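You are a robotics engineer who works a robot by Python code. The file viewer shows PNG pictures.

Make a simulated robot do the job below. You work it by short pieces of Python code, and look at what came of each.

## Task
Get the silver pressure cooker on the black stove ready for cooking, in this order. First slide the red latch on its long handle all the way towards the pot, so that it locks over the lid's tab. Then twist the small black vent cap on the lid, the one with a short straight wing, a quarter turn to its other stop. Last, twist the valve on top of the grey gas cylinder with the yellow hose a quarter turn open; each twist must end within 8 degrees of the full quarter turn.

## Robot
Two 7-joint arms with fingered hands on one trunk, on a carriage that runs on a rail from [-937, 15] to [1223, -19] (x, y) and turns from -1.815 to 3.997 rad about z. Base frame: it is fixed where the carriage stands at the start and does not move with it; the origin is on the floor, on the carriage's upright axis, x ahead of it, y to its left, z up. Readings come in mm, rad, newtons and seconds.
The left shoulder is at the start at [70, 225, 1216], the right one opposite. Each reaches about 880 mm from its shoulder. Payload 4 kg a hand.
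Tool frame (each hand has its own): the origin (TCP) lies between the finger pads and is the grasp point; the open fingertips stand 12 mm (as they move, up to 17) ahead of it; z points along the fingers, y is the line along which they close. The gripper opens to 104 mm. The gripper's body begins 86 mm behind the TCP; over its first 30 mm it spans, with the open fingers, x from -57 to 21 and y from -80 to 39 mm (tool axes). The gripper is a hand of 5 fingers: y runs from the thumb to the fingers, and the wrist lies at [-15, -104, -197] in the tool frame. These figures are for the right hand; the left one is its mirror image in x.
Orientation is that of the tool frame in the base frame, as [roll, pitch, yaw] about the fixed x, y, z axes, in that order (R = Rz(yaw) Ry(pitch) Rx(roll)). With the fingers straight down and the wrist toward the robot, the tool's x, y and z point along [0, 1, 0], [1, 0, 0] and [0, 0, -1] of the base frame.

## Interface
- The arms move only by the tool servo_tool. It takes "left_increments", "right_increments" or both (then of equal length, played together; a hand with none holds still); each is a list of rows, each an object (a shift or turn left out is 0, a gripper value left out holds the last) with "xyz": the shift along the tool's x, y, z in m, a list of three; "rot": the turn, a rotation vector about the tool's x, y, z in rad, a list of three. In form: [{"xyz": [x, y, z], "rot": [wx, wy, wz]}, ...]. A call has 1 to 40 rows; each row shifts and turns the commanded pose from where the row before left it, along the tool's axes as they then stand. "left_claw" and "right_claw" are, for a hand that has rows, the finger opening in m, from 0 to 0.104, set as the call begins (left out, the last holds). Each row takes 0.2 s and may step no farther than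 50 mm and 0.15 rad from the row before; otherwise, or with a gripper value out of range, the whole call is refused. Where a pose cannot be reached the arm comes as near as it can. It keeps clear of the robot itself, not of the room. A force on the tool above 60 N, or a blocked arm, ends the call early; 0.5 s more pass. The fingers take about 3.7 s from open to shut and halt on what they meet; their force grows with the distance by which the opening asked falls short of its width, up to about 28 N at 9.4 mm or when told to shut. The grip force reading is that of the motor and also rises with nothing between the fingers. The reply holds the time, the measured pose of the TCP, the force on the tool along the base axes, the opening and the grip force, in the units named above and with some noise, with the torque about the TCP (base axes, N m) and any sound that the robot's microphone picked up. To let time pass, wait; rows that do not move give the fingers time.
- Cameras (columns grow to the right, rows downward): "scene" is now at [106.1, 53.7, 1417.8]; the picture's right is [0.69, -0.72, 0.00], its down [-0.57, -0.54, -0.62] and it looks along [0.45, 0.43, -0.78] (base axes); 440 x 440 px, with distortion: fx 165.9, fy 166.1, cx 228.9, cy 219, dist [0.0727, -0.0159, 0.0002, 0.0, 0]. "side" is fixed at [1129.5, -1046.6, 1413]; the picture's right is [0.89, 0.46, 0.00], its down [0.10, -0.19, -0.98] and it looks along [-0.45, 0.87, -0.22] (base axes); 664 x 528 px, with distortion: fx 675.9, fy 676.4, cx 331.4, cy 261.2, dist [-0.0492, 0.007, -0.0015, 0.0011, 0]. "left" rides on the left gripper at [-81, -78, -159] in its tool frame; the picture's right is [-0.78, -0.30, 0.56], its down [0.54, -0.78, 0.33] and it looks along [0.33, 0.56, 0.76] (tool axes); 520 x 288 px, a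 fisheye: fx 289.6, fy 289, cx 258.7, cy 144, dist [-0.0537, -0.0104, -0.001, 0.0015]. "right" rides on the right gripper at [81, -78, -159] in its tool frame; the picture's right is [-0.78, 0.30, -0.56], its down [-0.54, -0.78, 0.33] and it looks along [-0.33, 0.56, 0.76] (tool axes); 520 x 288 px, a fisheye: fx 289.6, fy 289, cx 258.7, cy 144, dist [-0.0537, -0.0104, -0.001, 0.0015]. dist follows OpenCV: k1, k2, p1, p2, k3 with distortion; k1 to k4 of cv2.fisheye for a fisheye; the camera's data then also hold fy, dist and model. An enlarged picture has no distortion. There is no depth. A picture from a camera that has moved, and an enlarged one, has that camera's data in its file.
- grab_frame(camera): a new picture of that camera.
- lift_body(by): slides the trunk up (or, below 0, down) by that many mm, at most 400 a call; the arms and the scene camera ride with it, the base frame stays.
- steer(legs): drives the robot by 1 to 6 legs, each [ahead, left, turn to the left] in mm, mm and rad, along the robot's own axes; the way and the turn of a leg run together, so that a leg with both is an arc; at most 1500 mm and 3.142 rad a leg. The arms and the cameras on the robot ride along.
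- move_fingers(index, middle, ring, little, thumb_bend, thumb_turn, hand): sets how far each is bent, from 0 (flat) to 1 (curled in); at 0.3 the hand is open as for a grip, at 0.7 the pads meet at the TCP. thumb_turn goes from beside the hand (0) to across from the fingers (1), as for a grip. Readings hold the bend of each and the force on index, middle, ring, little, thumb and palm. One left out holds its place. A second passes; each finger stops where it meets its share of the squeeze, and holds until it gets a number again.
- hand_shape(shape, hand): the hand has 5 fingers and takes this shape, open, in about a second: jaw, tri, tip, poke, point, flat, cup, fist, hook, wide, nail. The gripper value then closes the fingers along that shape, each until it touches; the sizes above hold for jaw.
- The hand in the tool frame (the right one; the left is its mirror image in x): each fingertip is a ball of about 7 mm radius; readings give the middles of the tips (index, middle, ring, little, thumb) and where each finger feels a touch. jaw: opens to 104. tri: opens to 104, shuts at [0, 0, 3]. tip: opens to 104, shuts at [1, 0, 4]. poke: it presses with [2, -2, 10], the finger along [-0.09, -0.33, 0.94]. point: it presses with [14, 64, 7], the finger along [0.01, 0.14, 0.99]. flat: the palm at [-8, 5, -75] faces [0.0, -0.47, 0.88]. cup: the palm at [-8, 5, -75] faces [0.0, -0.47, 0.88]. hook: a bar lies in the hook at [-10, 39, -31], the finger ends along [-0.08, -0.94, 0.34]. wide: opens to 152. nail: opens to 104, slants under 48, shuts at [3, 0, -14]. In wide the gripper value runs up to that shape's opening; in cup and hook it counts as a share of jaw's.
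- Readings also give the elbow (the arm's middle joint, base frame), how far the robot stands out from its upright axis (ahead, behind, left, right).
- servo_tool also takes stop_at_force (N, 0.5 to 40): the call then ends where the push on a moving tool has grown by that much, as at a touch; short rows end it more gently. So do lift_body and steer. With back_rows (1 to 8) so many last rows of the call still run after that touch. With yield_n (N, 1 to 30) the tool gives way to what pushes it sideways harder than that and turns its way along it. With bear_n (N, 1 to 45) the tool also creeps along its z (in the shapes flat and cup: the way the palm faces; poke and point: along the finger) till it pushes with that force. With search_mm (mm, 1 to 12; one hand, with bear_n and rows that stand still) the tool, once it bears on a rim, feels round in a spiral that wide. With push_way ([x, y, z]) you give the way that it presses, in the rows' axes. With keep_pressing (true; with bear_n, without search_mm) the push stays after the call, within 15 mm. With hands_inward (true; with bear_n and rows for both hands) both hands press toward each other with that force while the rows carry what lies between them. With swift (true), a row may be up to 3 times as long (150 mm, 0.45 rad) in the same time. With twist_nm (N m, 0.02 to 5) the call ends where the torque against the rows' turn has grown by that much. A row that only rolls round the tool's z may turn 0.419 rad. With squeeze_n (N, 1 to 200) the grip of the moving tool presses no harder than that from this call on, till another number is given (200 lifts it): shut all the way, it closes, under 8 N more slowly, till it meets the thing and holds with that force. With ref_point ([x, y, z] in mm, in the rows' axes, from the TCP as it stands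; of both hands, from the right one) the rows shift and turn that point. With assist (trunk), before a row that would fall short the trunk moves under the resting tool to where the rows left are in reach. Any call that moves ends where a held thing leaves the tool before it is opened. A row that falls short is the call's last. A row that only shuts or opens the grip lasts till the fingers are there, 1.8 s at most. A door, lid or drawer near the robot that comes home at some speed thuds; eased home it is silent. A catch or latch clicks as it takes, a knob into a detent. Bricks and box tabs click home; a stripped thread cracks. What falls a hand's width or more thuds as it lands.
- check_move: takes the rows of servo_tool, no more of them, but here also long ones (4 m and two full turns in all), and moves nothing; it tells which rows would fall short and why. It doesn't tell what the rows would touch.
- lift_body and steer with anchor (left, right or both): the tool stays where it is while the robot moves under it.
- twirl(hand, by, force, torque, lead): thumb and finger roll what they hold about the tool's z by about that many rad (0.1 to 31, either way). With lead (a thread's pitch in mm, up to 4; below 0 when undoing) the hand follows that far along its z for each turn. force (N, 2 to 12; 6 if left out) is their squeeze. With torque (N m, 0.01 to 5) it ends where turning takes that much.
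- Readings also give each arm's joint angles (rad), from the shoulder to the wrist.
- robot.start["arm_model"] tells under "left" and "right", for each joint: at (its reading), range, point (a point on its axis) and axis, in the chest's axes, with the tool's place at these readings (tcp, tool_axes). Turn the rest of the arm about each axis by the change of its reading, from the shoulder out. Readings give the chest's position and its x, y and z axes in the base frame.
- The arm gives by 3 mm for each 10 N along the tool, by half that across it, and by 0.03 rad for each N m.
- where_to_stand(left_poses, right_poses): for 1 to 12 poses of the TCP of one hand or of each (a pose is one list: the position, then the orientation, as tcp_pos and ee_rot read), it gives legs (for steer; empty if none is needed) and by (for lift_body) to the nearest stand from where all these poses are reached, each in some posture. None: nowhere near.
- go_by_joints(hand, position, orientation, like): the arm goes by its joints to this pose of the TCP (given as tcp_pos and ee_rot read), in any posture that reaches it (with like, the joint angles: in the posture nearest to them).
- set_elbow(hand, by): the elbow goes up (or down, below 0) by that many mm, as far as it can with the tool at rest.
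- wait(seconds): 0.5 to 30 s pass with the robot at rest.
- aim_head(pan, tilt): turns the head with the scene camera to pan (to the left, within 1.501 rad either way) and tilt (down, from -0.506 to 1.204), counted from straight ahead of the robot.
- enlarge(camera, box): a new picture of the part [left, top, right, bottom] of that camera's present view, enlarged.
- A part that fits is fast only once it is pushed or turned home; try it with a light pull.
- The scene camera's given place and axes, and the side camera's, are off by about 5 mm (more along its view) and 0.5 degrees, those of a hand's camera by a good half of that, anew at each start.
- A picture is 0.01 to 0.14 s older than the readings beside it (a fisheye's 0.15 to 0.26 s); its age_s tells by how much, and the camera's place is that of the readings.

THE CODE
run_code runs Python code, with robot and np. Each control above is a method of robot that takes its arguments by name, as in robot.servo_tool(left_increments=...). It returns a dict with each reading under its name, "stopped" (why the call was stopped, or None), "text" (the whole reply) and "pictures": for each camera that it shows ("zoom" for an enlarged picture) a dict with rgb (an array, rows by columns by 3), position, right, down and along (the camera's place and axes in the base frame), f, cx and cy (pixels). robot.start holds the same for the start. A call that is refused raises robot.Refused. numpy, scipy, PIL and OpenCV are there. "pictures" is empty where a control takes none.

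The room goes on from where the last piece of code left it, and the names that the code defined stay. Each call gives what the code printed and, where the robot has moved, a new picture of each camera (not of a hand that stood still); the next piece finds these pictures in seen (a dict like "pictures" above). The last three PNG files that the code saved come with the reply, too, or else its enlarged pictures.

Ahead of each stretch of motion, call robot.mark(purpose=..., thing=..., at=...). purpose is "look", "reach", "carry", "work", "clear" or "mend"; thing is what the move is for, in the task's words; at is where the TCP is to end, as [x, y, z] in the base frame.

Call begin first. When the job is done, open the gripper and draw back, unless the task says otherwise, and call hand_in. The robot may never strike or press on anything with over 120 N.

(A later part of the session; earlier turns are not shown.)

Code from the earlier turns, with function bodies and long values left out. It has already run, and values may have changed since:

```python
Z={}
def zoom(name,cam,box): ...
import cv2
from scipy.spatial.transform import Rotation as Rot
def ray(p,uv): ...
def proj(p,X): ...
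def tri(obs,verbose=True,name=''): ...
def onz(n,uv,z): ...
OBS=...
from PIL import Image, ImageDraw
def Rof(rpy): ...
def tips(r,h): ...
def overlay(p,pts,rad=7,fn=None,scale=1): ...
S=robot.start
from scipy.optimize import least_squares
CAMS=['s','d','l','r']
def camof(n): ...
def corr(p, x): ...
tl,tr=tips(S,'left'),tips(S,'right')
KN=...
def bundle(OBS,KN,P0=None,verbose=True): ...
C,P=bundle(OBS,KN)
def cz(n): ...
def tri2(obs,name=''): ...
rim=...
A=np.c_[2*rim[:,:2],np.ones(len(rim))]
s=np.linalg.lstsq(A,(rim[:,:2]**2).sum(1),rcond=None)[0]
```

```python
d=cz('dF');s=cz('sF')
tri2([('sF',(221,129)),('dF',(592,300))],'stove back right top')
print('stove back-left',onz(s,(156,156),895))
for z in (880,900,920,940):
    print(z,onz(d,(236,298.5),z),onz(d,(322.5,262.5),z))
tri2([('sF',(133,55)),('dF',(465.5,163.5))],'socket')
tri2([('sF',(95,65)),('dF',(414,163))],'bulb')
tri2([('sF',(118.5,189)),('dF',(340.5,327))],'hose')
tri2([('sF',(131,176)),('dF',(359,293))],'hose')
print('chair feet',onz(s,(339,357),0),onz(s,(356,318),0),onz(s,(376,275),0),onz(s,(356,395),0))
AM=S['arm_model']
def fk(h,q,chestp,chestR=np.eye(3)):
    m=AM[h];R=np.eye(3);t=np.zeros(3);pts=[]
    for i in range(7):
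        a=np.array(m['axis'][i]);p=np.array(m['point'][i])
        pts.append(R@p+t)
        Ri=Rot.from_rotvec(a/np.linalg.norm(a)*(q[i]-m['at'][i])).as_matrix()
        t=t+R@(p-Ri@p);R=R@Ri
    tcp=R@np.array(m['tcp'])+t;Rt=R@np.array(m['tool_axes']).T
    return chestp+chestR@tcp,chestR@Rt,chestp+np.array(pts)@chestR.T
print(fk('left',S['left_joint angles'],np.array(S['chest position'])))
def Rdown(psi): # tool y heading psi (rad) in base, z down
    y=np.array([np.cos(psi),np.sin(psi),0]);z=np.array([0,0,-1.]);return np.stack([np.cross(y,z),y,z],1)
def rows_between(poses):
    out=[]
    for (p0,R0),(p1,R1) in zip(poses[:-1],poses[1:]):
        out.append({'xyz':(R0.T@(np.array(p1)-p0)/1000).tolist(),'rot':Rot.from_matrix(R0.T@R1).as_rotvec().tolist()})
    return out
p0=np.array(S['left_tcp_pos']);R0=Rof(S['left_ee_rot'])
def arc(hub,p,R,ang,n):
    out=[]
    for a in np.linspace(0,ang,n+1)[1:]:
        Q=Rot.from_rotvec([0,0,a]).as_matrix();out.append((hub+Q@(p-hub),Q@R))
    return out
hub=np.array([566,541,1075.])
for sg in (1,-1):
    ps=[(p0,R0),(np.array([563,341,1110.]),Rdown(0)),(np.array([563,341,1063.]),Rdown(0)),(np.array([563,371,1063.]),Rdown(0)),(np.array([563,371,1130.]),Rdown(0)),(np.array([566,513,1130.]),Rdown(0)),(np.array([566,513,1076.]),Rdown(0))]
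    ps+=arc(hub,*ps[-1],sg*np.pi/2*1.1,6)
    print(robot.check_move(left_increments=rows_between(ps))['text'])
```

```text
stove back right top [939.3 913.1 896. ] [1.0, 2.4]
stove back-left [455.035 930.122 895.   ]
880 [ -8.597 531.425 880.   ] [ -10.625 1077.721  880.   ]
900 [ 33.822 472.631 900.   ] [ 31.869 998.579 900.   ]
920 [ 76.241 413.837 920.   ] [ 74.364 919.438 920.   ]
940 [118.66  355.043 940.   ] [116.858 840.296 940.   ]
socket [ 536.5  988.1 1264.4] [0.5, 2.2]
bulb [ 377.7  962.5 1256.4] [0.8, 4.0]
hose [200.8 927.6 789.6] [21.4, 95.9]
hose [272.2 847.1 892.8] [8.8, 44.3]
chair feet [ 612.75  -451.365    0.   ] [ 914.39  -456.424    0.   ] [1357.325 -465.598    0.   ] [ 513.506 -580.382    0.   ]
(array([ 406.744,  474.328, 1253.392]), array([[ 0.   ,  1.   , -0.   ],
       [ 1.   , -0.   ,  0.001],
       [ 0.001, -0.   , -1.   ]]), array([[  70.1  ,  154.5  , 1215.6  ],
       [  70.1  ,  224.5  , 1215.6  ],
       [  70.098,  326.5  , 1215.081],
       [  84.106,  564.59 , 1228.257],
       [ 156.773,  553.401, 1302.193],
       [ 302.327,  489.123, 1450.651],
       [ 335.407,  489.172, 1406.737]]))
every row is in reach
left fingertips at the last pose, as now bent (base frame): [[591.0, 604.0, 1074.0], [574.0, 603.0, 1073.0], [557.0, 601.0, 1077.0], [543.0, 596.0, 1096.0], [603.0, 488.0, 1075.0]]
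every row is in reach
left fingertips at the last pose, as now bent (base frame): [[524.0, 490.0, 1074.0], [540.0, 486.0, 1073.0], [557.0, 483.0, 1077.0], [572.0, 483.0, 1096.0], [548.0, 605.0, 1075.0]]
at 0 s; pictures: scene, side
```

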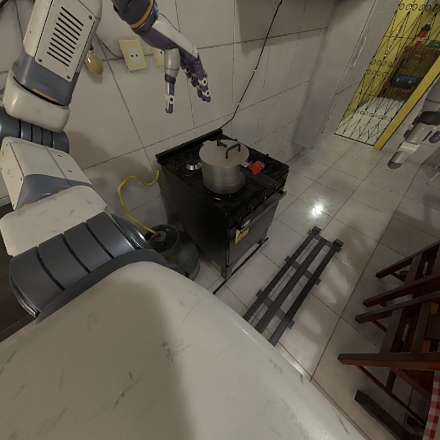

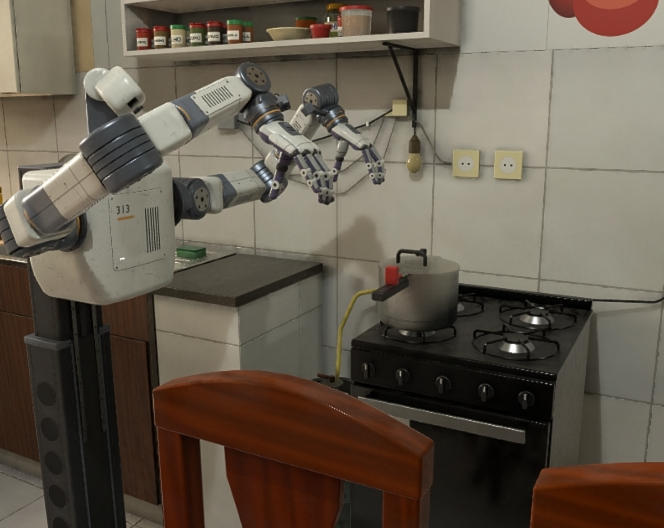

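```python
from scipy.interpolate import CubicSpline
from scipy.spatial.transform import Slerp
last=S
def pose(h='left',r=None):
    r=r or last
    return np.array(r[h+'_tcp_pos'],float),Rof(r[h+'_ee_rot'])
def brief(r,h='left'):
    print('t',r['time_s'],'stopped',r['stopped'])
    for k in ('tcp_pos','ee_rot','contact_force','torque','width','finger_force','finger forces','fingertips','joint angles','elbow'):
        print(' ',k,r.get(h+'_'+k))
    for k in r:
        if k not in S and k not in('text','pictures'): print('  +',k,r[k])
    print('  chest',r.get('chest position'),r.get('robot x, y, heading'))
def bez(ctrl,t):
    c=[np.array(x,float) for x in ctrl]
    while len(c)>1: c=[(1-t)*a+t*b for a,b in zip(c[:-1],c[1:])]
    return c[0]
def path(p0,R0,ctrl,R1,vmax=35,wmax=0.11,nmin=3):
    ctrl=[p0]+list(ctrl)
    ts=np.linspace(0,1,400);pts=np.array([bez(ctrl,t) for t in ts])
    L=np.r_[0,np.cumsum(np.linalg.norm(np.diff(pts,axis=0),axis=1))]
    ang=np.linalg.norm(Rot.from_matrix(R0.T@R1).as_rotvec())
    n=int(max(nmin,np.ceil(1.5*max(L[-1]/vmax,ang/wmax))))
    u=np.linspace(0,1,n+1);sg=3*u**2-2*u**3
    sl=Slerp([0,1],Rot.from_matrix([R0,R1]))
    return [(bez(ctrl,np.interp(a*L[-1],L,ts)),sl(min(1,a)).as_matrix()) for a in sg]
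def play(ps,h='left',claw=None,**kw):
    global last
    a={h+'_increments':rows_between(ps)}
    if claw is not None: a[h+'_claw']=claw/1000
    last=robot.servo_tool(**a,**kw);brief(last,h);return last
psiH=np.radians(-1.0)
latch=np.array([563.0,343.5,1066])
robot.mark(purpose='reach',thing='red latch',at=latch.tolist())
last=robot.hand_shape(shape='tip',hand='left');brief(last)
p,R=pose()
play(path(p,R,[[563,343.5,1215],[563,343.5,1115]],Rdown(psiH)),claw=52)
```

```text
t 0.9 stopped None
  tcp_pos [406.1, 474.0, 1252.6]
  ee_rot [3.142, 0.0, 1.571]
  contact_force [0.5, 0.1, 0.6]
  torque [-0.01, 0.0, 0.02]
  width 103.2
  finger_force 0.1
  finger forces [0.1, 0.1, 0.0, 0.0, 0.0, 0.0]
  fingertips [[-1.5, 58.5, 2.9], [9.0, -3.8, -42.1], [25.7, -7.8, -50.2], [37.9, -8.7, -56.6], [0.1, -58.4, 2.4]]
  joint angles [0.017, 1.566, 0.777, 1.874, 1.611, -1.714, 0.302]
  elbow [85.5, 565.9, 1228.1]
  chest [0.1, -0.5, 1215.6] [0.6, 1.3, -0.002]
t 3.9 stopped None
  tcp_pos [562.9, 343.1, 1115.6]
  ee_rot [-3.135, 0.001, 1.553]
  contact_force [-0.8, 0.7, -0.3]
  torque [0.01, -0.02, 0.03]
  width 51.1
  finger_force 0.0
  finger forces [0.1, 0.0, 0.0, 0.0, 0.0, 0.0]
  fingertips [[-0.2, 33.5, 4.1], [9.3, -4.5, -47.1], [24.2, -6.6, -56.2], [36.1, -7.7, -61.5], [0.4, -34.4, 3.8]]
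  joint angles [-0.588, 2.089, 0.62, 1.869, 1.56, -0.894, 0.721]
  elbow [185.3, 512.9, 1354.1]
  + left joints allow a turn about the tool's z of [2.443, -2.094]
  chest [0.2, -0.9, 1215.4] [0.6, 1.3, -0.002]
at 4 s; pictures: scene, left, side
```

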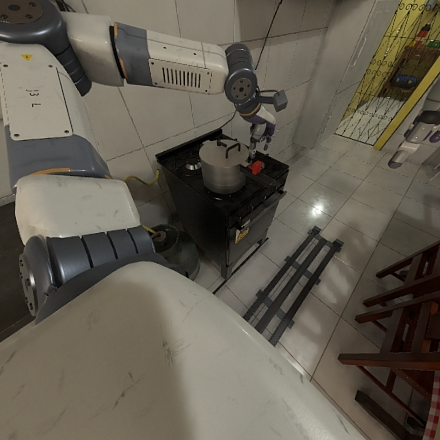

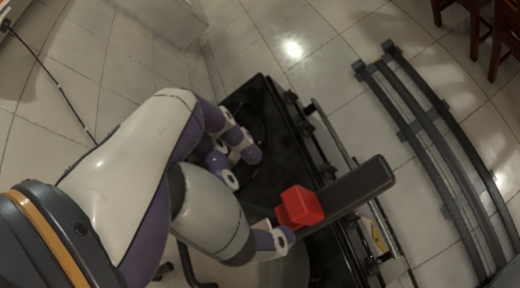

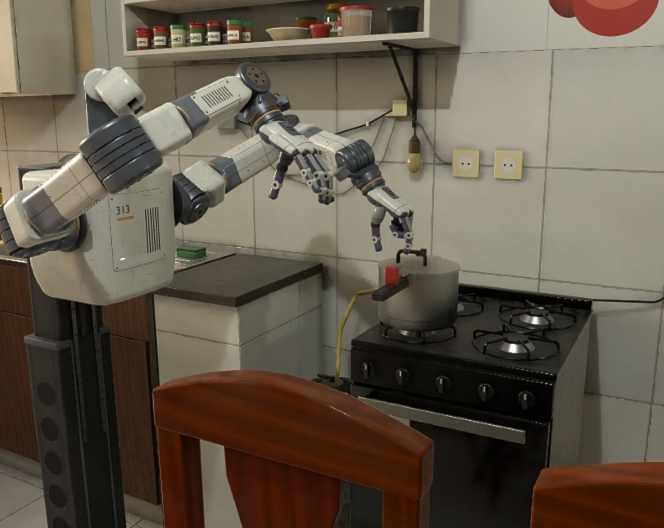

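```python
zoom('l2','left',[230,120,350,260]);zoom('d2','side',[355,215,435,305]);zoom('s2','scene',[235,135,280,185])
ks=[P['latchtop'],[550.7,337,1071.9],[575.2,336.1,1071.4],[550.5,350.4,1072.1],[550.5,336.2,1033.8]]
def ov2(n,pts,balls=(),fn=None,rad=1):
    p=cz(n);im=overlay(p,np.array(pts,float),rad=rad)
    q=dict(p);q['rgb']=np.array(im);overlay(q,balls,rad=7,fn=fn or n+'.png')
for n in('l2','d2','s2'): ov2(n,ks,tips(last,'left'))
print(last['text'])
```

```text
time_s: 3.9
left_tcp_pos: [562.9, 343.1, 1115.6]
left_ee_rot: [-3.135, 0.001, 1.553]
left_contact_force: [-0.8, 0.7, -0.3]
left_torque: [0.01, -0.02, 0.03]
left_width: 51.1
left_finger_force: 0.0
left_shape: tip
left_bend: [0.49, 0.93, 0.95, 0.96, 0.52, 1.0]
left_finger forces: [0.1, 0.0, 0.0, 0.0, 0.0, 0.0]
left_fingertips: [[-0.2, 33.5, 4.1], [9.3, -4.5, -47.1], [24.2, -6.6, -56.2], [36.1, -7.7, -61.5], [0.4, -34.4, 3.8]]
left_joint angles: [-0.588, 2.089, 0.62, 1.869, 1.56, -0.894, 0.721]
left_elbow: [185.3, 512.9, 1354.1]
right_tcp_pos: [504.3, 35.1, 1265.3]
right_ee_rot: [3.141, -0.001, 1.57]
right_contact_force: [-0.2, 1.1, 0.0]
right_torque: [0.01, 0.01, -0.02]
right_width: 103.8
right_finger_force: 0.1
right_shape: jaw
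right_bend: [0.3, 0.3, 0.3, 0.3, 0.3, 0.97]
right_finger forces: [0.0, 0.0, 0.1, 0.0, 0.1, 0.1]
right_fingertips: [[5.7, 58.1, 3.3], [-10.8, 59.1, 4.5], [-28.6, 58.5, 0.2], [-43.0, 57.2, -19.3], [0.1, -58.9, 2.2]]
right_joint angles: [1.991, 0.227, -1.3, 1.644, -1.78, 1.799, -1.778]
right_elbow: [374.0, -282.3, 1358.3]
left joints allow a turn about the tool's z of: [2.443, -2.094]
trunk travel left (down, up): [-711.0, 229.0]
robot x, y, heading: [0.6, 1.3, -0.002]
stands out: [1445.0, 1159.0, 594.0, 348.0]
chest position: [0.2, -0.9, 1215.4]
chest axes: [[1.0, 0.0, -0.0001], [0.0, 1.0, 0.0001], [0.0001, -0.0001, 1.0]]
head pan, tilt: [0.763, 0.901]
at 4 s; pictures: l2.png, d2.png, s2.png
```

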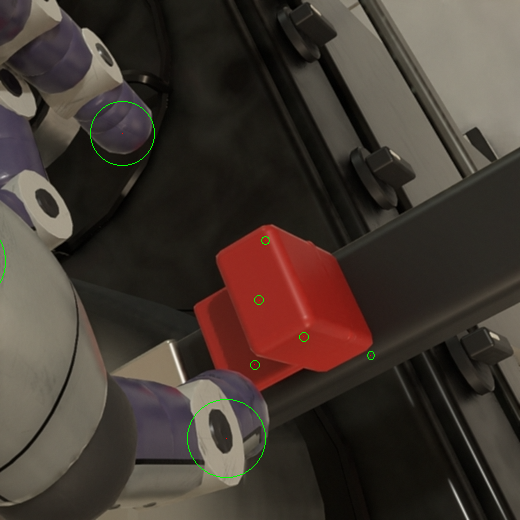

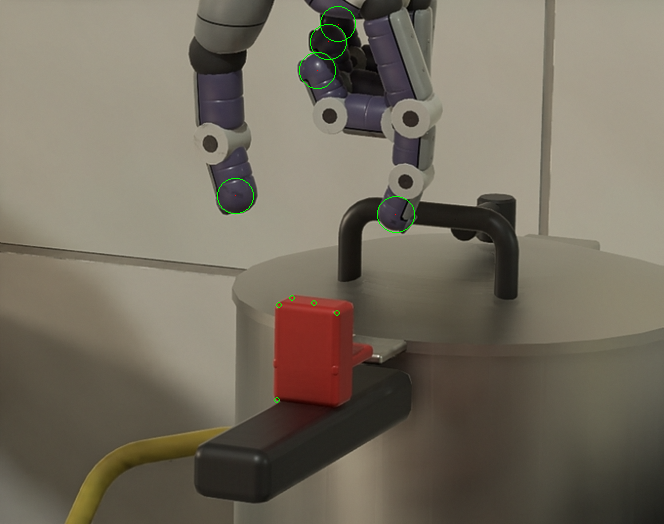

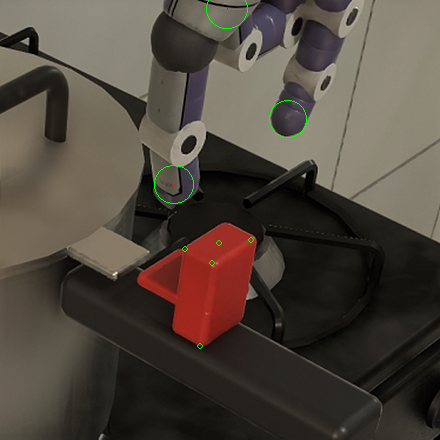

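```python
cmd=(np.array([563,343.5,1115.]),Rdown(psiH))
ps=path(*cmd,[latch],Rdown(psiH),vmax=18);play(ps);cmd=ps[-1]
play([cmd,cmd],claw=0,squeeze_n=14);print(last['text'][:900])
zoom('d3','side',[355,215,435,305]);zoom('s3','scene',[235,140,280,185]);zoom('l3','left',[215,110,335,250])
```

```text
t 5.2 stopped None
  tcp_pos [563.6, 344.9, 1066.9]
  ee_rot [-3.135, 0.001, 1.553]
  contact_force [-0.4, -0.5, 0.0]
  torque [0.03, -0.03, 0.01]
  width 51.1
  finger_force 0.0
  finger forces [0.1, 0.0, 0.0, 0.0, 0.0, 0.0]
  fingertips [[-0.2, 33.5, 4.1], [9.3, -4.5, -47.1], [24.2, -6.6, -56.2], [36.1, -7.7, -61.5], [0.4, -34.4, 3.8]]
  joint angles [-0.663, 2.079, 0.572, 1.901, 1.442, -0.798, 0.806]
  elbow [190.3, 515.5, 1341.2]
  + left joints allow a turn about the tool's z of [2.443, -2.269]
  chest [-0.0, -0.7, 1215.5] [0.6, 1.3, -0.002]
t 7.4 stopped None
  tcp_pos [564.1, 344.8, 1066.9]
  ee_rot [-3.137, 0.001, 1.553]
  contact_force [0.0, 0.6, 0.0]
  torque [-0.02, -0.01, 0.04]
  width 22.6
  finger_force 14.3
  finger forces [13.0, 0.0, 0.0, 0.0, 12.6, 0.0]
  fingertips [[0.2, 17.8, 4.0], [9.1, -3.9, -53.2], [25.5, -7.5, -60.9], [35.1, -6.5, -67.0], [0.0, -20.4, 2.9]]
  joint angles [-0.665, 2.079, 0.572, 1.901, 1.44, -0.798, 0.806]
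  elbow [190.3, 515.5, 1341.2]
  + left_mean force [0.06, 0.0, 0.13]
  + left_touch [[-0.2, 12.6, 4.6], None, None, None, [-0.2, -15.2, 3.0]]
  + right_mean force [0.04, -0.09, -0.17]
  + left joints allow a turn about the tool's z of [2.443, -2.269]
  chest [0.3, -0.9, 1215.4] [0.6, 1.3, -0.002]
time_s: 7.4
left_tcp_pos: [564.1, 344.8, 1066.9]
left_ee_rot: [-3.137, 0.001, 1.553]
left_contact_force: [0.0, 0.6, 0.0]
left_mean force: [0.06, 0.0, 0.13]
left_torque: [-0.02, -0.01, 0.04]
left_width: 22.6
left_finger_force: 14.3
left_shape: tip
left_bend: [0.61, 0.97, 0.99, 1.0, 0.61, 1.0]
left_finger forces: [13.0, 0.0, 0.0, 0.0, 12.6, 0.0]
left_fingertips: [[0.2, 17.8, 4.0], [9.1, -3.9, -53.2], [25.5, -7.5, -60.9], [35.1, -6.5, -67.0], [0.0, -20.4, 2.9]]
left_touch: [[-0.2, 12.6, 4.6], -, -, -, [-0.2, -15.2, 3.0]]
left_joint angles: [-0.665, 2.079, 0.572, 1.901, 1.44, -0.798, 0.806]
left_elbow: [190.3, 515.5, 1341.2]
right_tcp_pos: [504.4, 35.0, 1265.2]
right_ee_rot: [3.141, -0.001, 1.57]
right_contact_force: [0.5, 0.7, 0.2]
right_mean force: [0.04, -0.09, -0.17]
right_torque: [0.0, 0.0, -0.02]
right_width: 103.8
right_finger_force: 0.0
right_shape: jaw
right_bend: [0.3, 0.3, 0.3, 0.
at 7 s; pictures: scene, left, side, 031_zoom.png, 032_zoom.png, 033_zoom.png
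```

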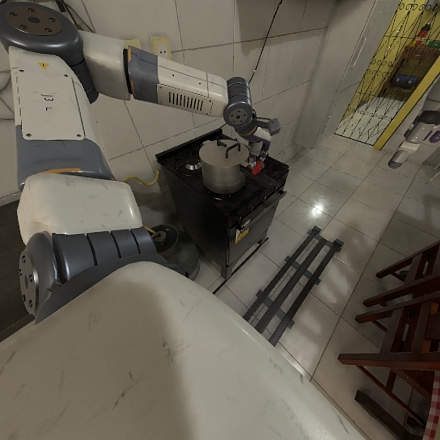

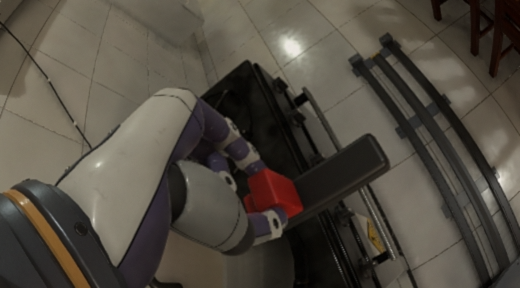

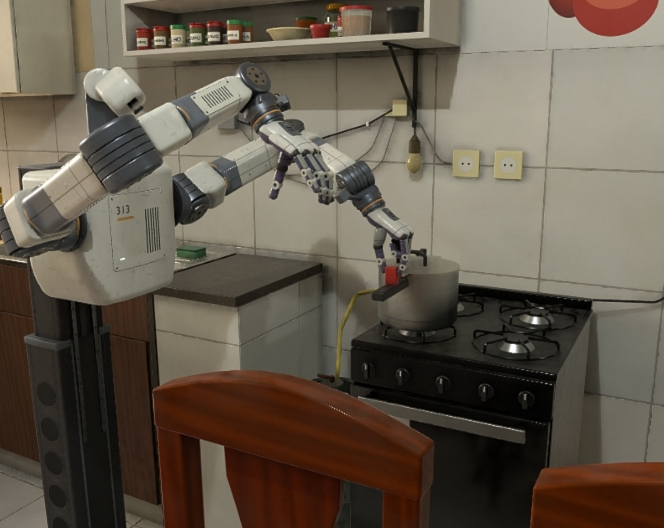

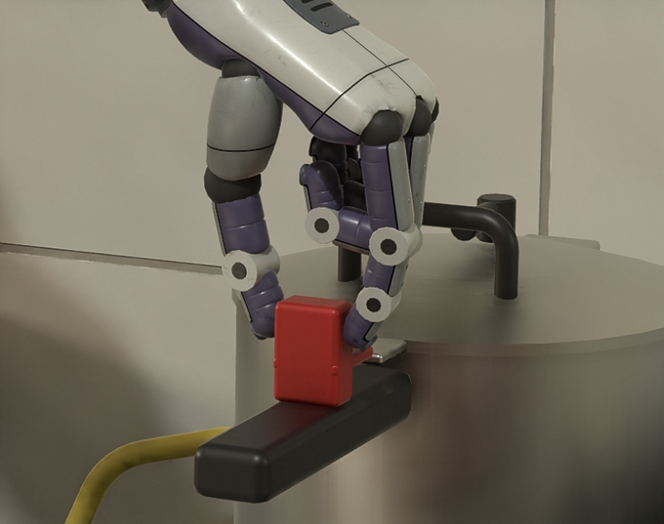

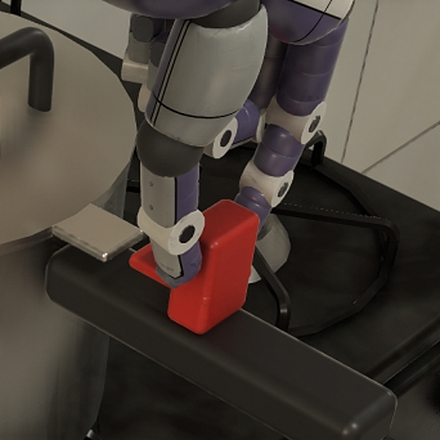

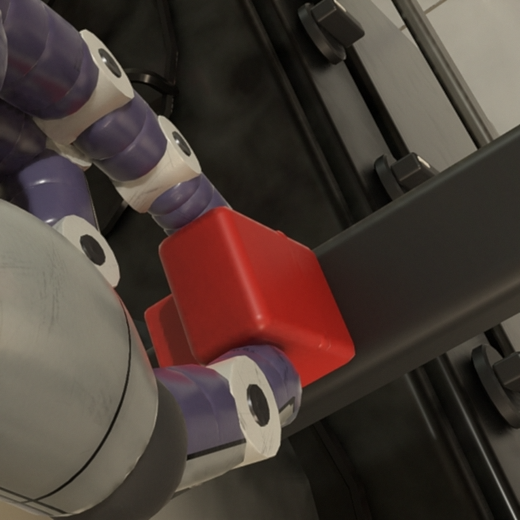

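```python
robot.mark(purpose='work',thing='red latch',at=[564.5,375,1066.5])
rows=[{'xyz':[0.003,0,0]}]*7+[{'xyz':[0.0015,0,0]}]*10
last=robot.servo_tool(left_increments=rows,stop_at_force=7);brief(last);print(last['text'][:200])
zoom('d4','side',[355,215,435,305]);zoom('s4','scene',[235,140,280,185]);zoom('l4','left',[215,110,335,250])
```

```text
t 11.1 stopped None
  tcp_pos [562.8, 376.8, 1068.3]
  ee_rot [-3.135, 0.001, 1.551]
  contact_force [-0.1, -4.1, 1.4]
  torque [-0.01, 0.03, 0.03]
  width 22.7
  finger_force 14.1
  finger forces [13.8, 0.0, 0.0, 0.0, 13.5, 0.1]
  fingertips [[-1.5, 17.0, 4.5], [8.1, -3.6, -58.7], [25.2, -4.2, -66.1], [37.5, -4.9, -69.4], [-1.1, -19.8, 3.1]]
  joint angles [-0.637, 2.011, 0.548, 1.852, 1.489, -0.803, 0.668]
  elbow [174.4, 528.4, 1331.9]
  + left_touch [[-0.7, 12.8, 4.0], None, None, None, [-0.7, -15.0, 3.0]]
  + left joints allow a turn about the tool's z of [2.443, -2.618]
  chest [-0.2, -0.4, 1214.9] [0.6, 1.3, -0.002]
time_s: 11.1
left_tcp_pos: [562.8, 376.8, 1068.3]
left_ee_rot: [-3.135, 0.001, 1.551]
left_contact_force: [-0.1, -4.1, 1.4]
left_torque: [-0.01, 0.03, 0.03]
left_width: 22.7
left_finger_force: 14.1
le
at 11 s; pictures: scene, left, side, 036_zoom.png, 037_zoom.png, 038_zoom.png
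```

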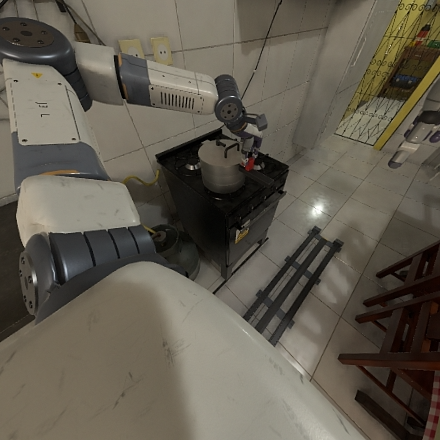

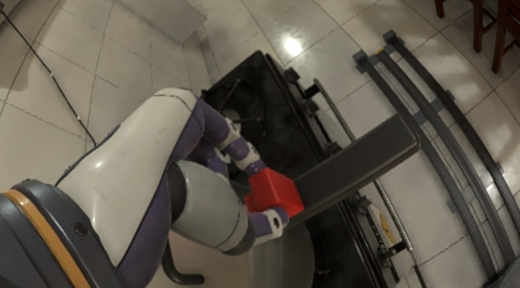

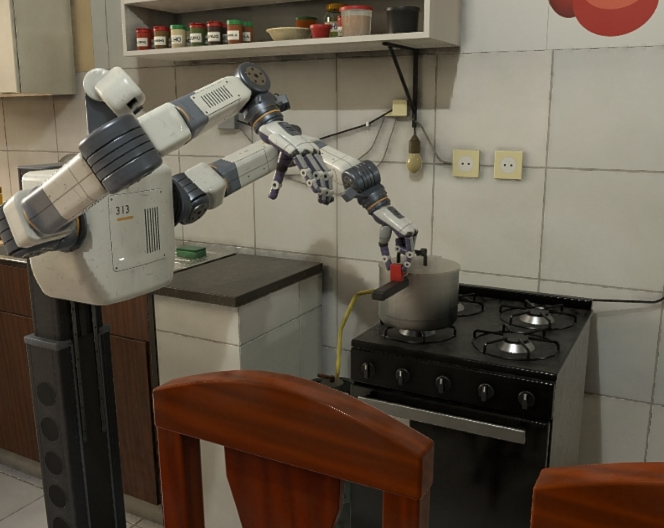

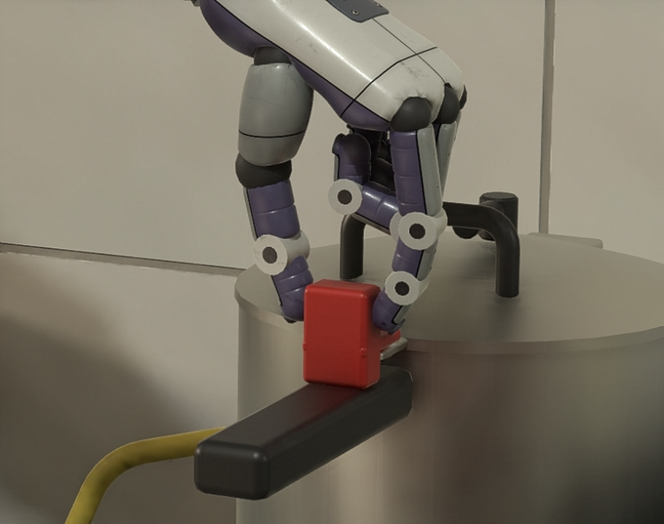

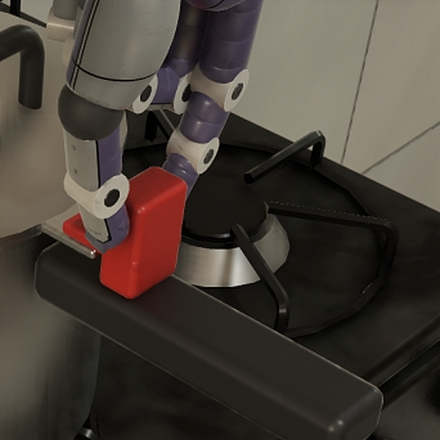

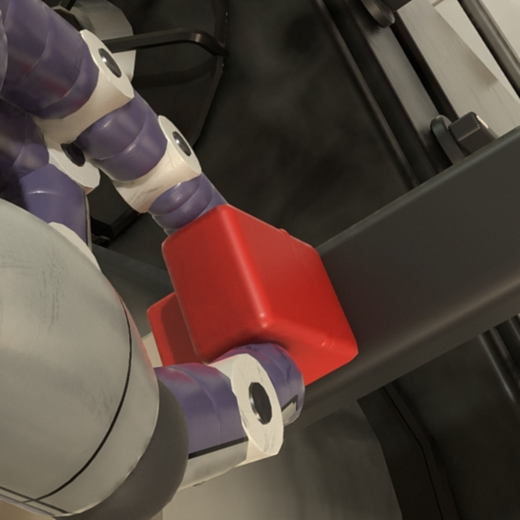

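```python
print([l for l in last['text'].split('\n') if not l.startswith(('left','right'))])
def track(n0,n1,uv,h=14,s=110):
    a=cv2.cvtColor(Z[n0]['rgb'],cv2.COLOR_RGB2GRAY).astype(np.float32);b=cv2.cvtColor(Z[n1]['rgb'],cv2.COLOR_RGB2GRAY).astype(np.float32)
    u,v=map(int,uv);T=a[v-h:v+h+1,u-h:u+h+1]
    u0,v0=max(0,u-s),max(0,v-s)
    m=cv2.matchTemplate(b[v0:v+s,u0:u+s],T,cv2.TM_CCOEFF_NORMED);j,i=np.unravel_index(m.argmax(),m.shape)
    f=lambda l,c,r:0.5*(l-r)/(l-2*c+r)
    return np.array([u0+i+h+f(*m[j,i-1:i+2]),v0+j+h+f(*m[j-1:j+2,i])]),float(m.max())
for nm,uv,z in (('tab corner',(104,256),1043.9),('handle end',(348,428),1031),('handle end2',(386,398),1031),('lid handle',(41,105),1056),('latch base',(200,328),1035)):
    w,sc=track('s3','s4',uv,h=10,s=30 if nm!='latch base' else 100)
    print(nm,w,round(sc,2),onz(cz('s3'),uv,z),onz(cz('s4'),w,z)-onz(cz('s3'),uv,z))
zoom('d5','side',[372,250,422,300]);zoom('r5','right',[0,30,70,110]);zoom('s5','scene',[238,152,264,178])
```

```text
['time_s: 11.1', 'trunk travel left (down, up): [-711.0, 229.0]', 'robot x, y, heading: [0.6, 1.3, -0.002]', 'stands out: [1445.0, 1159.0, 605.0, 349.0]', 'chest position: [-0.2, -0.4, 1214.9]', 'chest axes: [[1.0, 0.0, 0.0], [0.0, 1.0, 0.0009], [0.0, -0.0009, 1.0]]', 'head pan, tilt: [0.763, 0.901]']
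tab corner [ 91.844 253.161] 0.87 [ 551.923  384.542 1043.9  ] [-1.664  4.088  0.   ]
handle end [333.866 424.889] 0.99 [ 548.206  266.324 1031.   ] [-2.051  4.014  0.   ]
handle end2 [372.176 394.773] 0.9 [ 571.772  266.086 1031.   ] [-1.895  4.058  0.   ]
lid handle [ 31.528 102.594] 0.96 [ 600.18   460.255 1056.   ] [-1.012  3.724  0.   ]
latch base [130.662 292.885] 0.99 [ 552.544  337.131 1035.   ] [-1.104 32.077  0.   ]
at 11 s; pictures: 040_zoom.png, 041_zoom.png, 042_zoom.png
```

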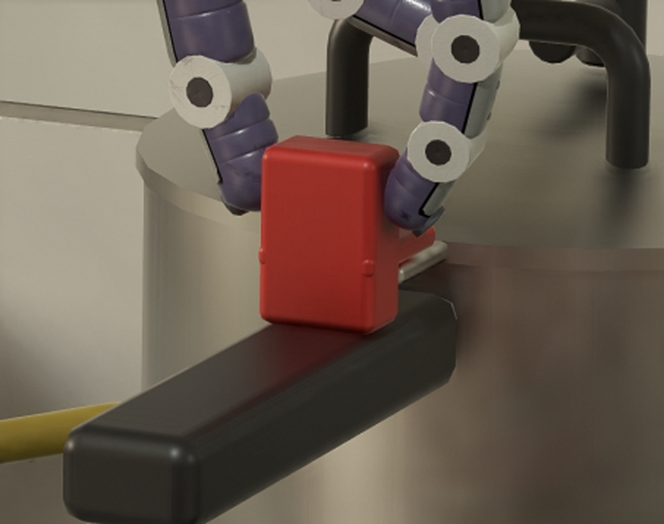

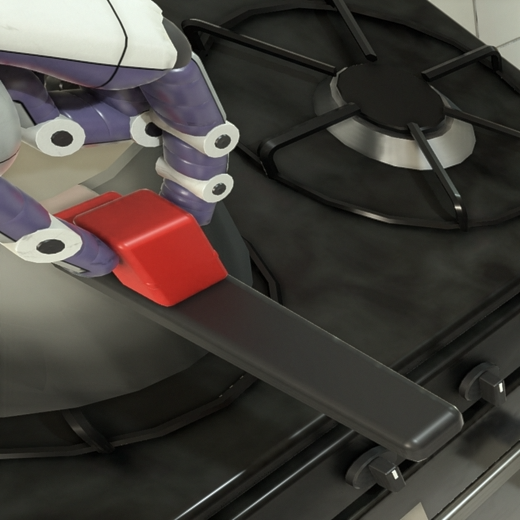

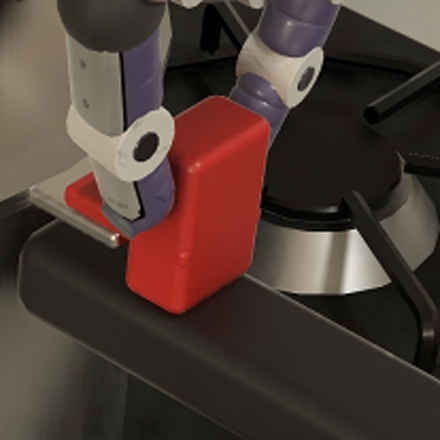

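```python
rows=[{'xyz':[0.0006,0.0002,0.0012]},{'xyz':[0.001,0.0002,0.0008]},{'xyz':[0.001,0.0002,0.0003]},{'xyz':[0.0006,0,0]}]
last=robot.servo_tool(left_increments=rows,stop_at_force=9);brief(last)
zoom('s6','scene',[235,140,280,185]);zoom('d6','side',[372,250,422,300])
for nm,uv,z in (('tab corner',(104,256),1043.9),('handle end',(348,428),1031),('handle end2',(386,398),1031),('lid handle',(41,105),1056),('latch base',(200,328),1035)):
    w,sc=track('s3','s6',uv,h=10,s=40 if nm!='latch base' else 100)
    print(nm,w,round(sc,2),onz(cz('s6'),w,z)-onz(cz('s3'),uv,z))
```

```text
t 12.2 stopped None
  tcp_pos [563.9, 379.2, 1066.0]
  ee_rot [-3.137, 0.001, 1.551]
  contact_force [-1.1, -6.2, 5.4]
  torque [-0.02, 0.02, -0.02]
  width 22.2
  finger_force 13.5
  finger forces [14.1, 0.1, 0.1, 0.0, 14.6, 0.0]
  fingertips [[-1.5, 17.0, 4.5], [8.1, -3.6, -58.7], [25.2, -4.2, -66.1], [37.5, -4.9, -69.4], [-1.1, -19.8, 3.1]]
  joint angles [-0.641, 2.007, 0.546, 1.845, 1.491, -0.798, 0.658]
  elbow [174.0, 525.6, 1325.9]
  + left_touch [[-1.1, 12.9, 4.1], None, None, None, [-1.3, -15.8, 2.6]]
  + left joints allow a turn about the tool's z of [2.443, -2.618]
  chest [-0.7, -0.6, 1214.6] [0.6, 1.3, -0.002]
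tab corner [ 87.124 250.152] 0.85 [-1.185  6.851  0.   ]
handle end [328.651 420.406] 0.97 [-1.165  6.728  0.   ]
handle end2 [366.888 390.898] 0.83 [-1.184  6.65   0.   ]
lid handle [ 26.84  100.338] 0.98 [-0.601  6.691  0.   ]
latch base [125.803 289.435] 0.99 [-0.482 34.954  0.   ]
at 12 s; pictures: scene, side, 044_zoom.png, 045_zoom.png
```

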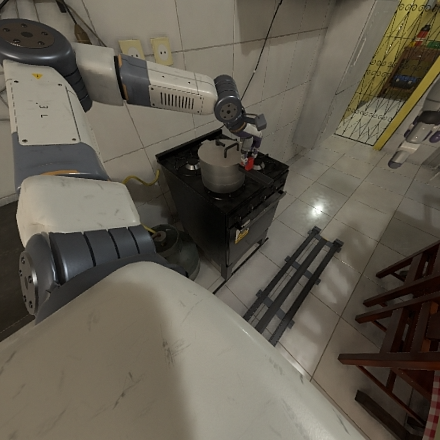

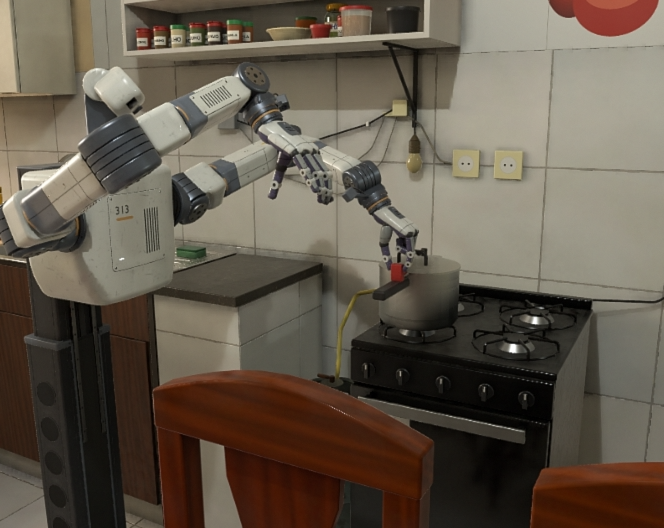

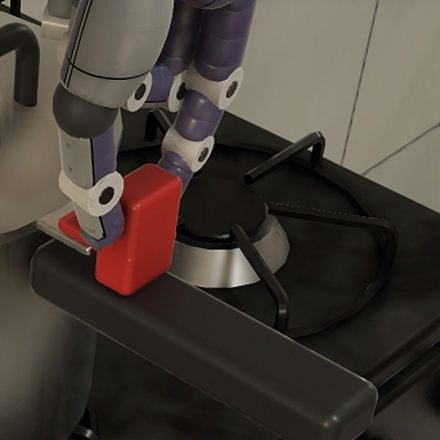

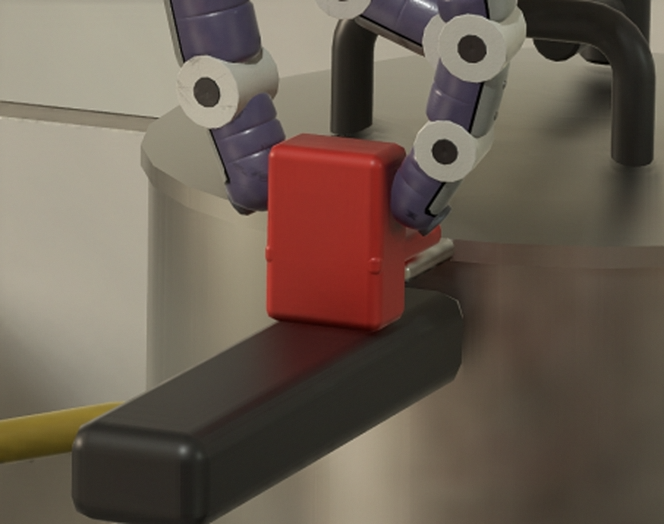

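```python
zoom('s_cap2','scene',[205,130,245,170]);zoom('d_cap2','side',[390,235,450,285])
w1,_=track('s_cap','s_cap2',(152,121),h=22,s=50);w2,_=track('d_cap','d_cap2',(366,145),h=36,s=70);w3,_=track('s_cap','s_cap2',(229,175),h=20,s=50)
print(w1,w2,w3)
hub=tri2([('s_cap2',w1),('d_cap2',w2)],'cap top');print(onz(cz('s_cap2'),w1,1079.4),onz(cz('s_cap2'),w3,1073.3))
```

```text
[137.386 115.157] [373.614 140.029] [213.225 167.951]
cap top [ 565.5  547.7 1079.3] [0.0, 0.2]
[ 565.315  547.431 1079.4  ] [ 565.933  509.06  1073.3  ]
at 12 s; pictures: 047_zoom.png, 048_zoom.png
```

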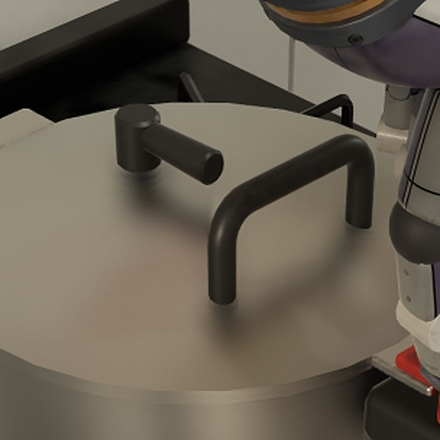

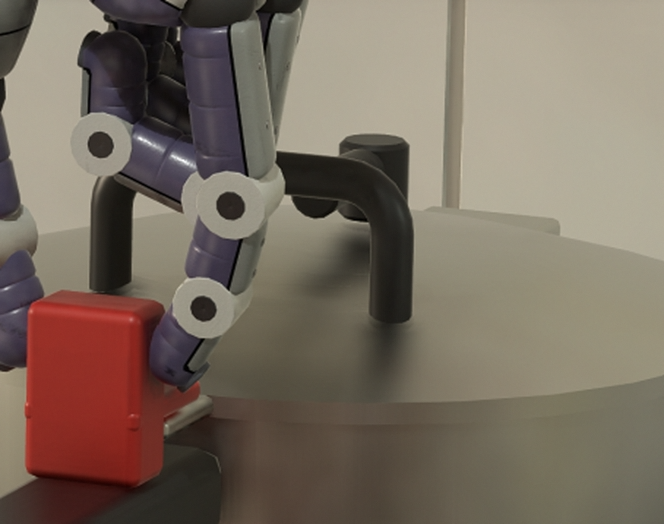

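```python
hub=np.array([565.4,547.6,1073.3])
robot.mark(purpose='clear',thing='red latch',at=[564,379,1072])
last=robot.servo_tool(left_increments=[{'xyz':[0,0,0]},{'xyz':[-0.001,0,-0.001]},{'xyz':[0,0,-0.005]}],left_claw=0.040);brief(last)
g=np.array([566.5,519.6,1076.5])
robot.mark(purpose='reach',thing='vent cap',at=g.tolist())
p,R=pose()
ps=path(p,R,[[p[0],p[1],1160],[g[0],g[1]-10,1165],[g[0],g[1],1150],g],Rdown(np.radians(0.5)),vmax=28)
print(np.array([q[0] for q in ps]))
if last['left_width']>34:
    play(ps,claw=34)
zoom('s_cap3','scene',[205,130,245,170]);zoom('d_cap3','side',[390,225,450,275]);zoom('l_cap3','left',[215,120,325,250])
```

```text
t 15.3 stopped None
  tcp_pos [565.3, 383.6, 1071.2]
  ee_rot [-3.137, -0.001, 1.553]
  contact_force [-0.1, -0.2, -0.4]
  torque [-0.02, -0.03, 0.01]
  width 40.1
  finger_force 0.0
  finger forces [0.0, 0.1, 0.0, 0.0, 0.0, 0.0]
  fingertips [[-0.6, 26.8, 3.8], [8.0, -3.5, -46.9], [24.4, -6.9, -56.5], [36.4, -8.2, -61.6], [0.1, -28.1, 3.2]]
  joint angles [-0.628, 2.007, 0.548, 1.84, 1.503, -0.81, 0.649]
  elbow [177.1, 527.3, 1328.3]
  + left joints allow a turn about the tool's z of [2.443, -2.618]
  chest [-0.6, 0.6, 1216.0] [0.6, 1.3, -0.002]
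[[ 565.3    383.6   1071.2  ]
 [ 565.301  383.692 1075.082]
 [ 565.313  384.969 1085.806]
 [ 565.361  390.001 1101.453]
 [ 565.469  401.494 1118.795]
 [ 565.641  419.984 1134.015]
 [ 565.858  443.606 1144.511]
 [ 566.093  469.744 1148.651]
 [ 566.312  494.992 1143.822]
 [ 566.45   512.045 1127.517]
 [ 566.492  517.985 1107.6  ]
 [ 566.499  519.368 1091.19 ]
 [ 566.5    519.588 1080.383]
 [ 566.5    519.6   1076.5  ]]
t 18.3 stopped None
  tcp_pos [565.8, 519.7, 1075.1]
  ee_rot [3.137, 0.0, 1.576]
  contact_force [0.4, 0.0, 0.3]
  torque [0.0, 0.0, -0.03]
  width 33.0
  finger_force 0.0
  finger forces [0.0, 0.1, 0.1, 0.0, 0.0, 0.0]
  fingertips [[0.1, 23.7, 3.4], [9.0, -4.3, -47.1], [25.3, -7.0, -54.5], [35.8, -8.4, -62.0], [0.2, -24.6, 2.8]]
  joint angles [-0.585, 1.843, 0.525, 1.548, 1.703, -0.859, 0.159]
  elbow [138.1, 549.9, 1288.5]
  + left joints allow a turn about the tool's z of [1.396, -2.618]
  chest [-0.5, 0.7, 1216.1] [0.6, 1.3, -0.002]
at 18 s; pictures: scene, left, side, 051_zoom.png, 052_zoom.png, 053_zoom.png
```

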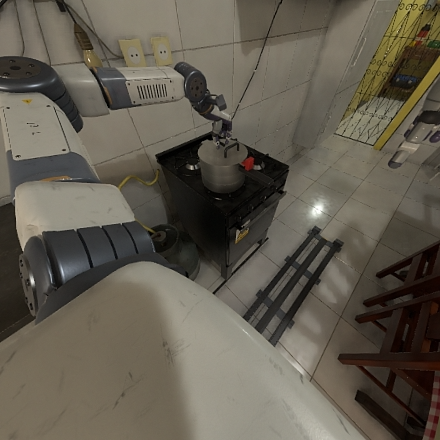

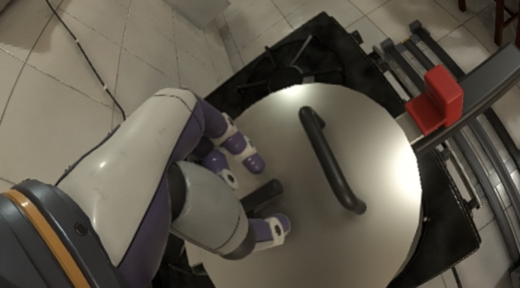

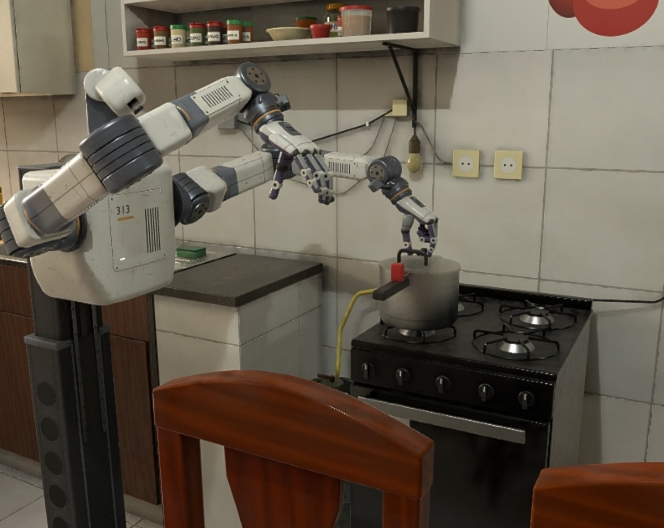

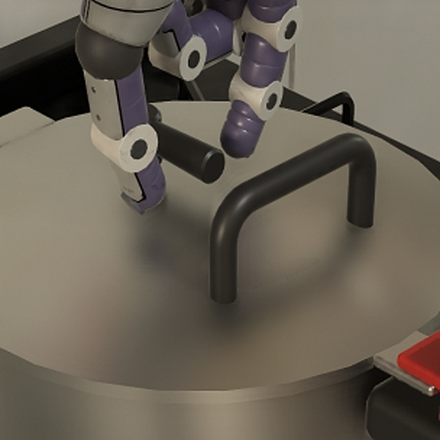

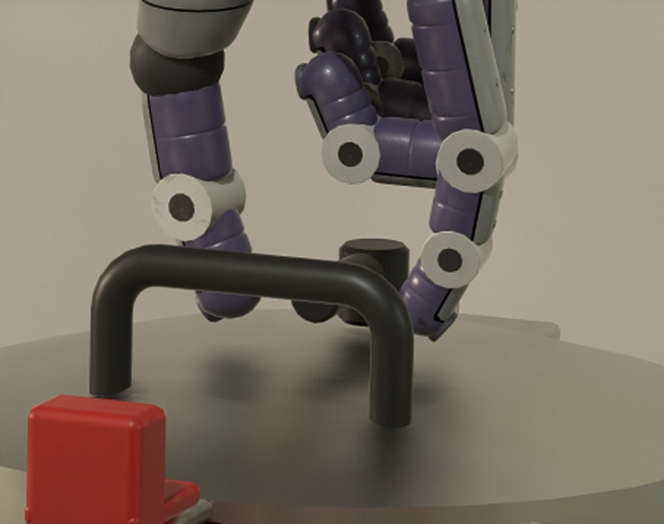

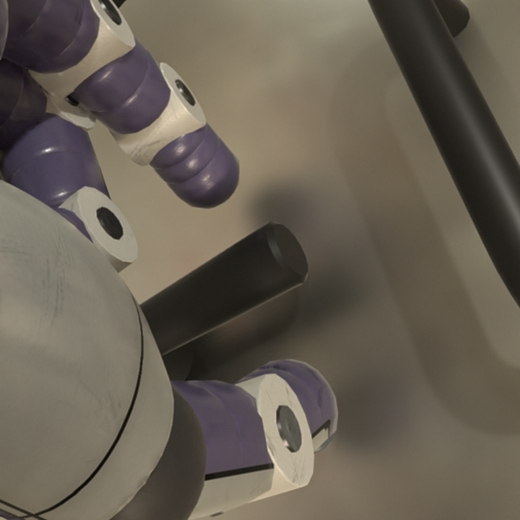

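```python
last=robot.servo_tool(left_increments=[{'xyz':[0,0.0006,-0.0008]},{'xyz':[0,0,0]}],left_claw=0,squeeze_n=12);brief(last)
p,R=pose();grip0=(p,R)
ref=R.T@(hub-p);ref[2]=0;print(ref)
robot.mark(purpose='work',thing='vent cap',at=[593.5,548.5,1076])
if 4<last['left_width']<15:
    last=robot.servo_tool(left_increments=[{'rot':[0,0,-0.04]}]*5,ref_point=ref.tolist(),stop_at_force=3.0);brief(last)
zoom('s_cap4','scene',[205,130,245,170]);zoom('d_cap4','side',[390,225,450,275]);zoom('l_cap4','left',[215,120,325,250])
def potshift(n):
    for nm,uv,z in (('hL',(223,297),1056),('hR',(359,224),1056),('tongue',(402,362),1050)):
        try:
            w,sc=track('s_cap3',n,uv,h=14,s=45);print(nm,round(sc,2),onz(cz(n),w,z)-onz(cz('s_cap3'),uv,z))
        except Exception as e: print(nm,e)
potshift('s_cap4')
```

```text
t 19.1 stopped None
  tcp_pos [565.1, 518.7, 1076.4]
  ee_rot [3.137, 0.0, 1.576]
  contact_force [-0.1, -0.3, 0.4]
  torque [0.02, -0.02, 0.01]
  width 13.4
  finger_force 0.0
  finger forces [0.0, 0.0, 0.0, 0.1, 0.1, 0.0]
  fingertips [[-0.8, 13.6, 4.1], [9.0, -4.3, -47.1], [25.3, -7.0, -54.5], [35.8, -8.4, -62.0], [0.1, -15.3, 2.7]]
  joint angles [-0.583, 1.843, 0.527, 1.546, 1.703, -0.86, 0.159]
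  elbow [138.1, 549.9, 1288.5]
  + left joints allow a turn about the tool's z of [1.396, -2.618]
  chest [-0.6, 0.7, 1216.0] [0.6, 1.3, -0.002]
[28.898  0.436  0.   ]
t 20.4 stopped stopped in row 4 (left hand): the force on the tool changed by as much as was asked; the commanded pose now lies on the row's line, as far along as the tool got
  tcp_pos [567.3, 518.2, 1075.0]
  ee_rot [3.141, 0.0, 1.646]
  contact_force [-1.3, 2.5, 0.6]
  torque [0.05, 0.01, -0.03]
  width 7.4
  finger_force 12.4
  finger forces [10.4, 0.1, 0.0, 0.1, 12.0, 0.1]
  fingertips [[-1.3, 8.7, 3.6], [8.5, -2.7, -55.0], [24.8, -7.1, -61.6], [36.0, -7.4, -68.2], [-0.2, -11.9, 2.8]]
  joint angles [-0.576, 1.862, 0.504, 1.562, 1.651, -0.857, 0.276]
  elbow [144.8, 549.4, 1293.8]
  + left_touch [[-1.0, 5.0, 3.4], None, None, None, [0.0, -6.5, 1.2]]
  + left joints allow a turn about the tool's z of [1.571, -2.618]
  + stopped in row 4 (left hand) the force on the tool changed by as much as was asked; the commanded pose now lies on the row's line, as far along as the tool got
  chest [-0.9, 0.9, 1216.1] [0.6, 1.3, -0.002]
hL 0.96 [0.389 0.035 0.   ]
hR 0.99 [ 0.3   -0.371  0.   ]
tongue 0.99 [ 0.014 -0.063  0.   ]
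at 20 s; pictures: scene, left, side, 057_zoom.png, 058_zoom.png, 059_zoom.png
```

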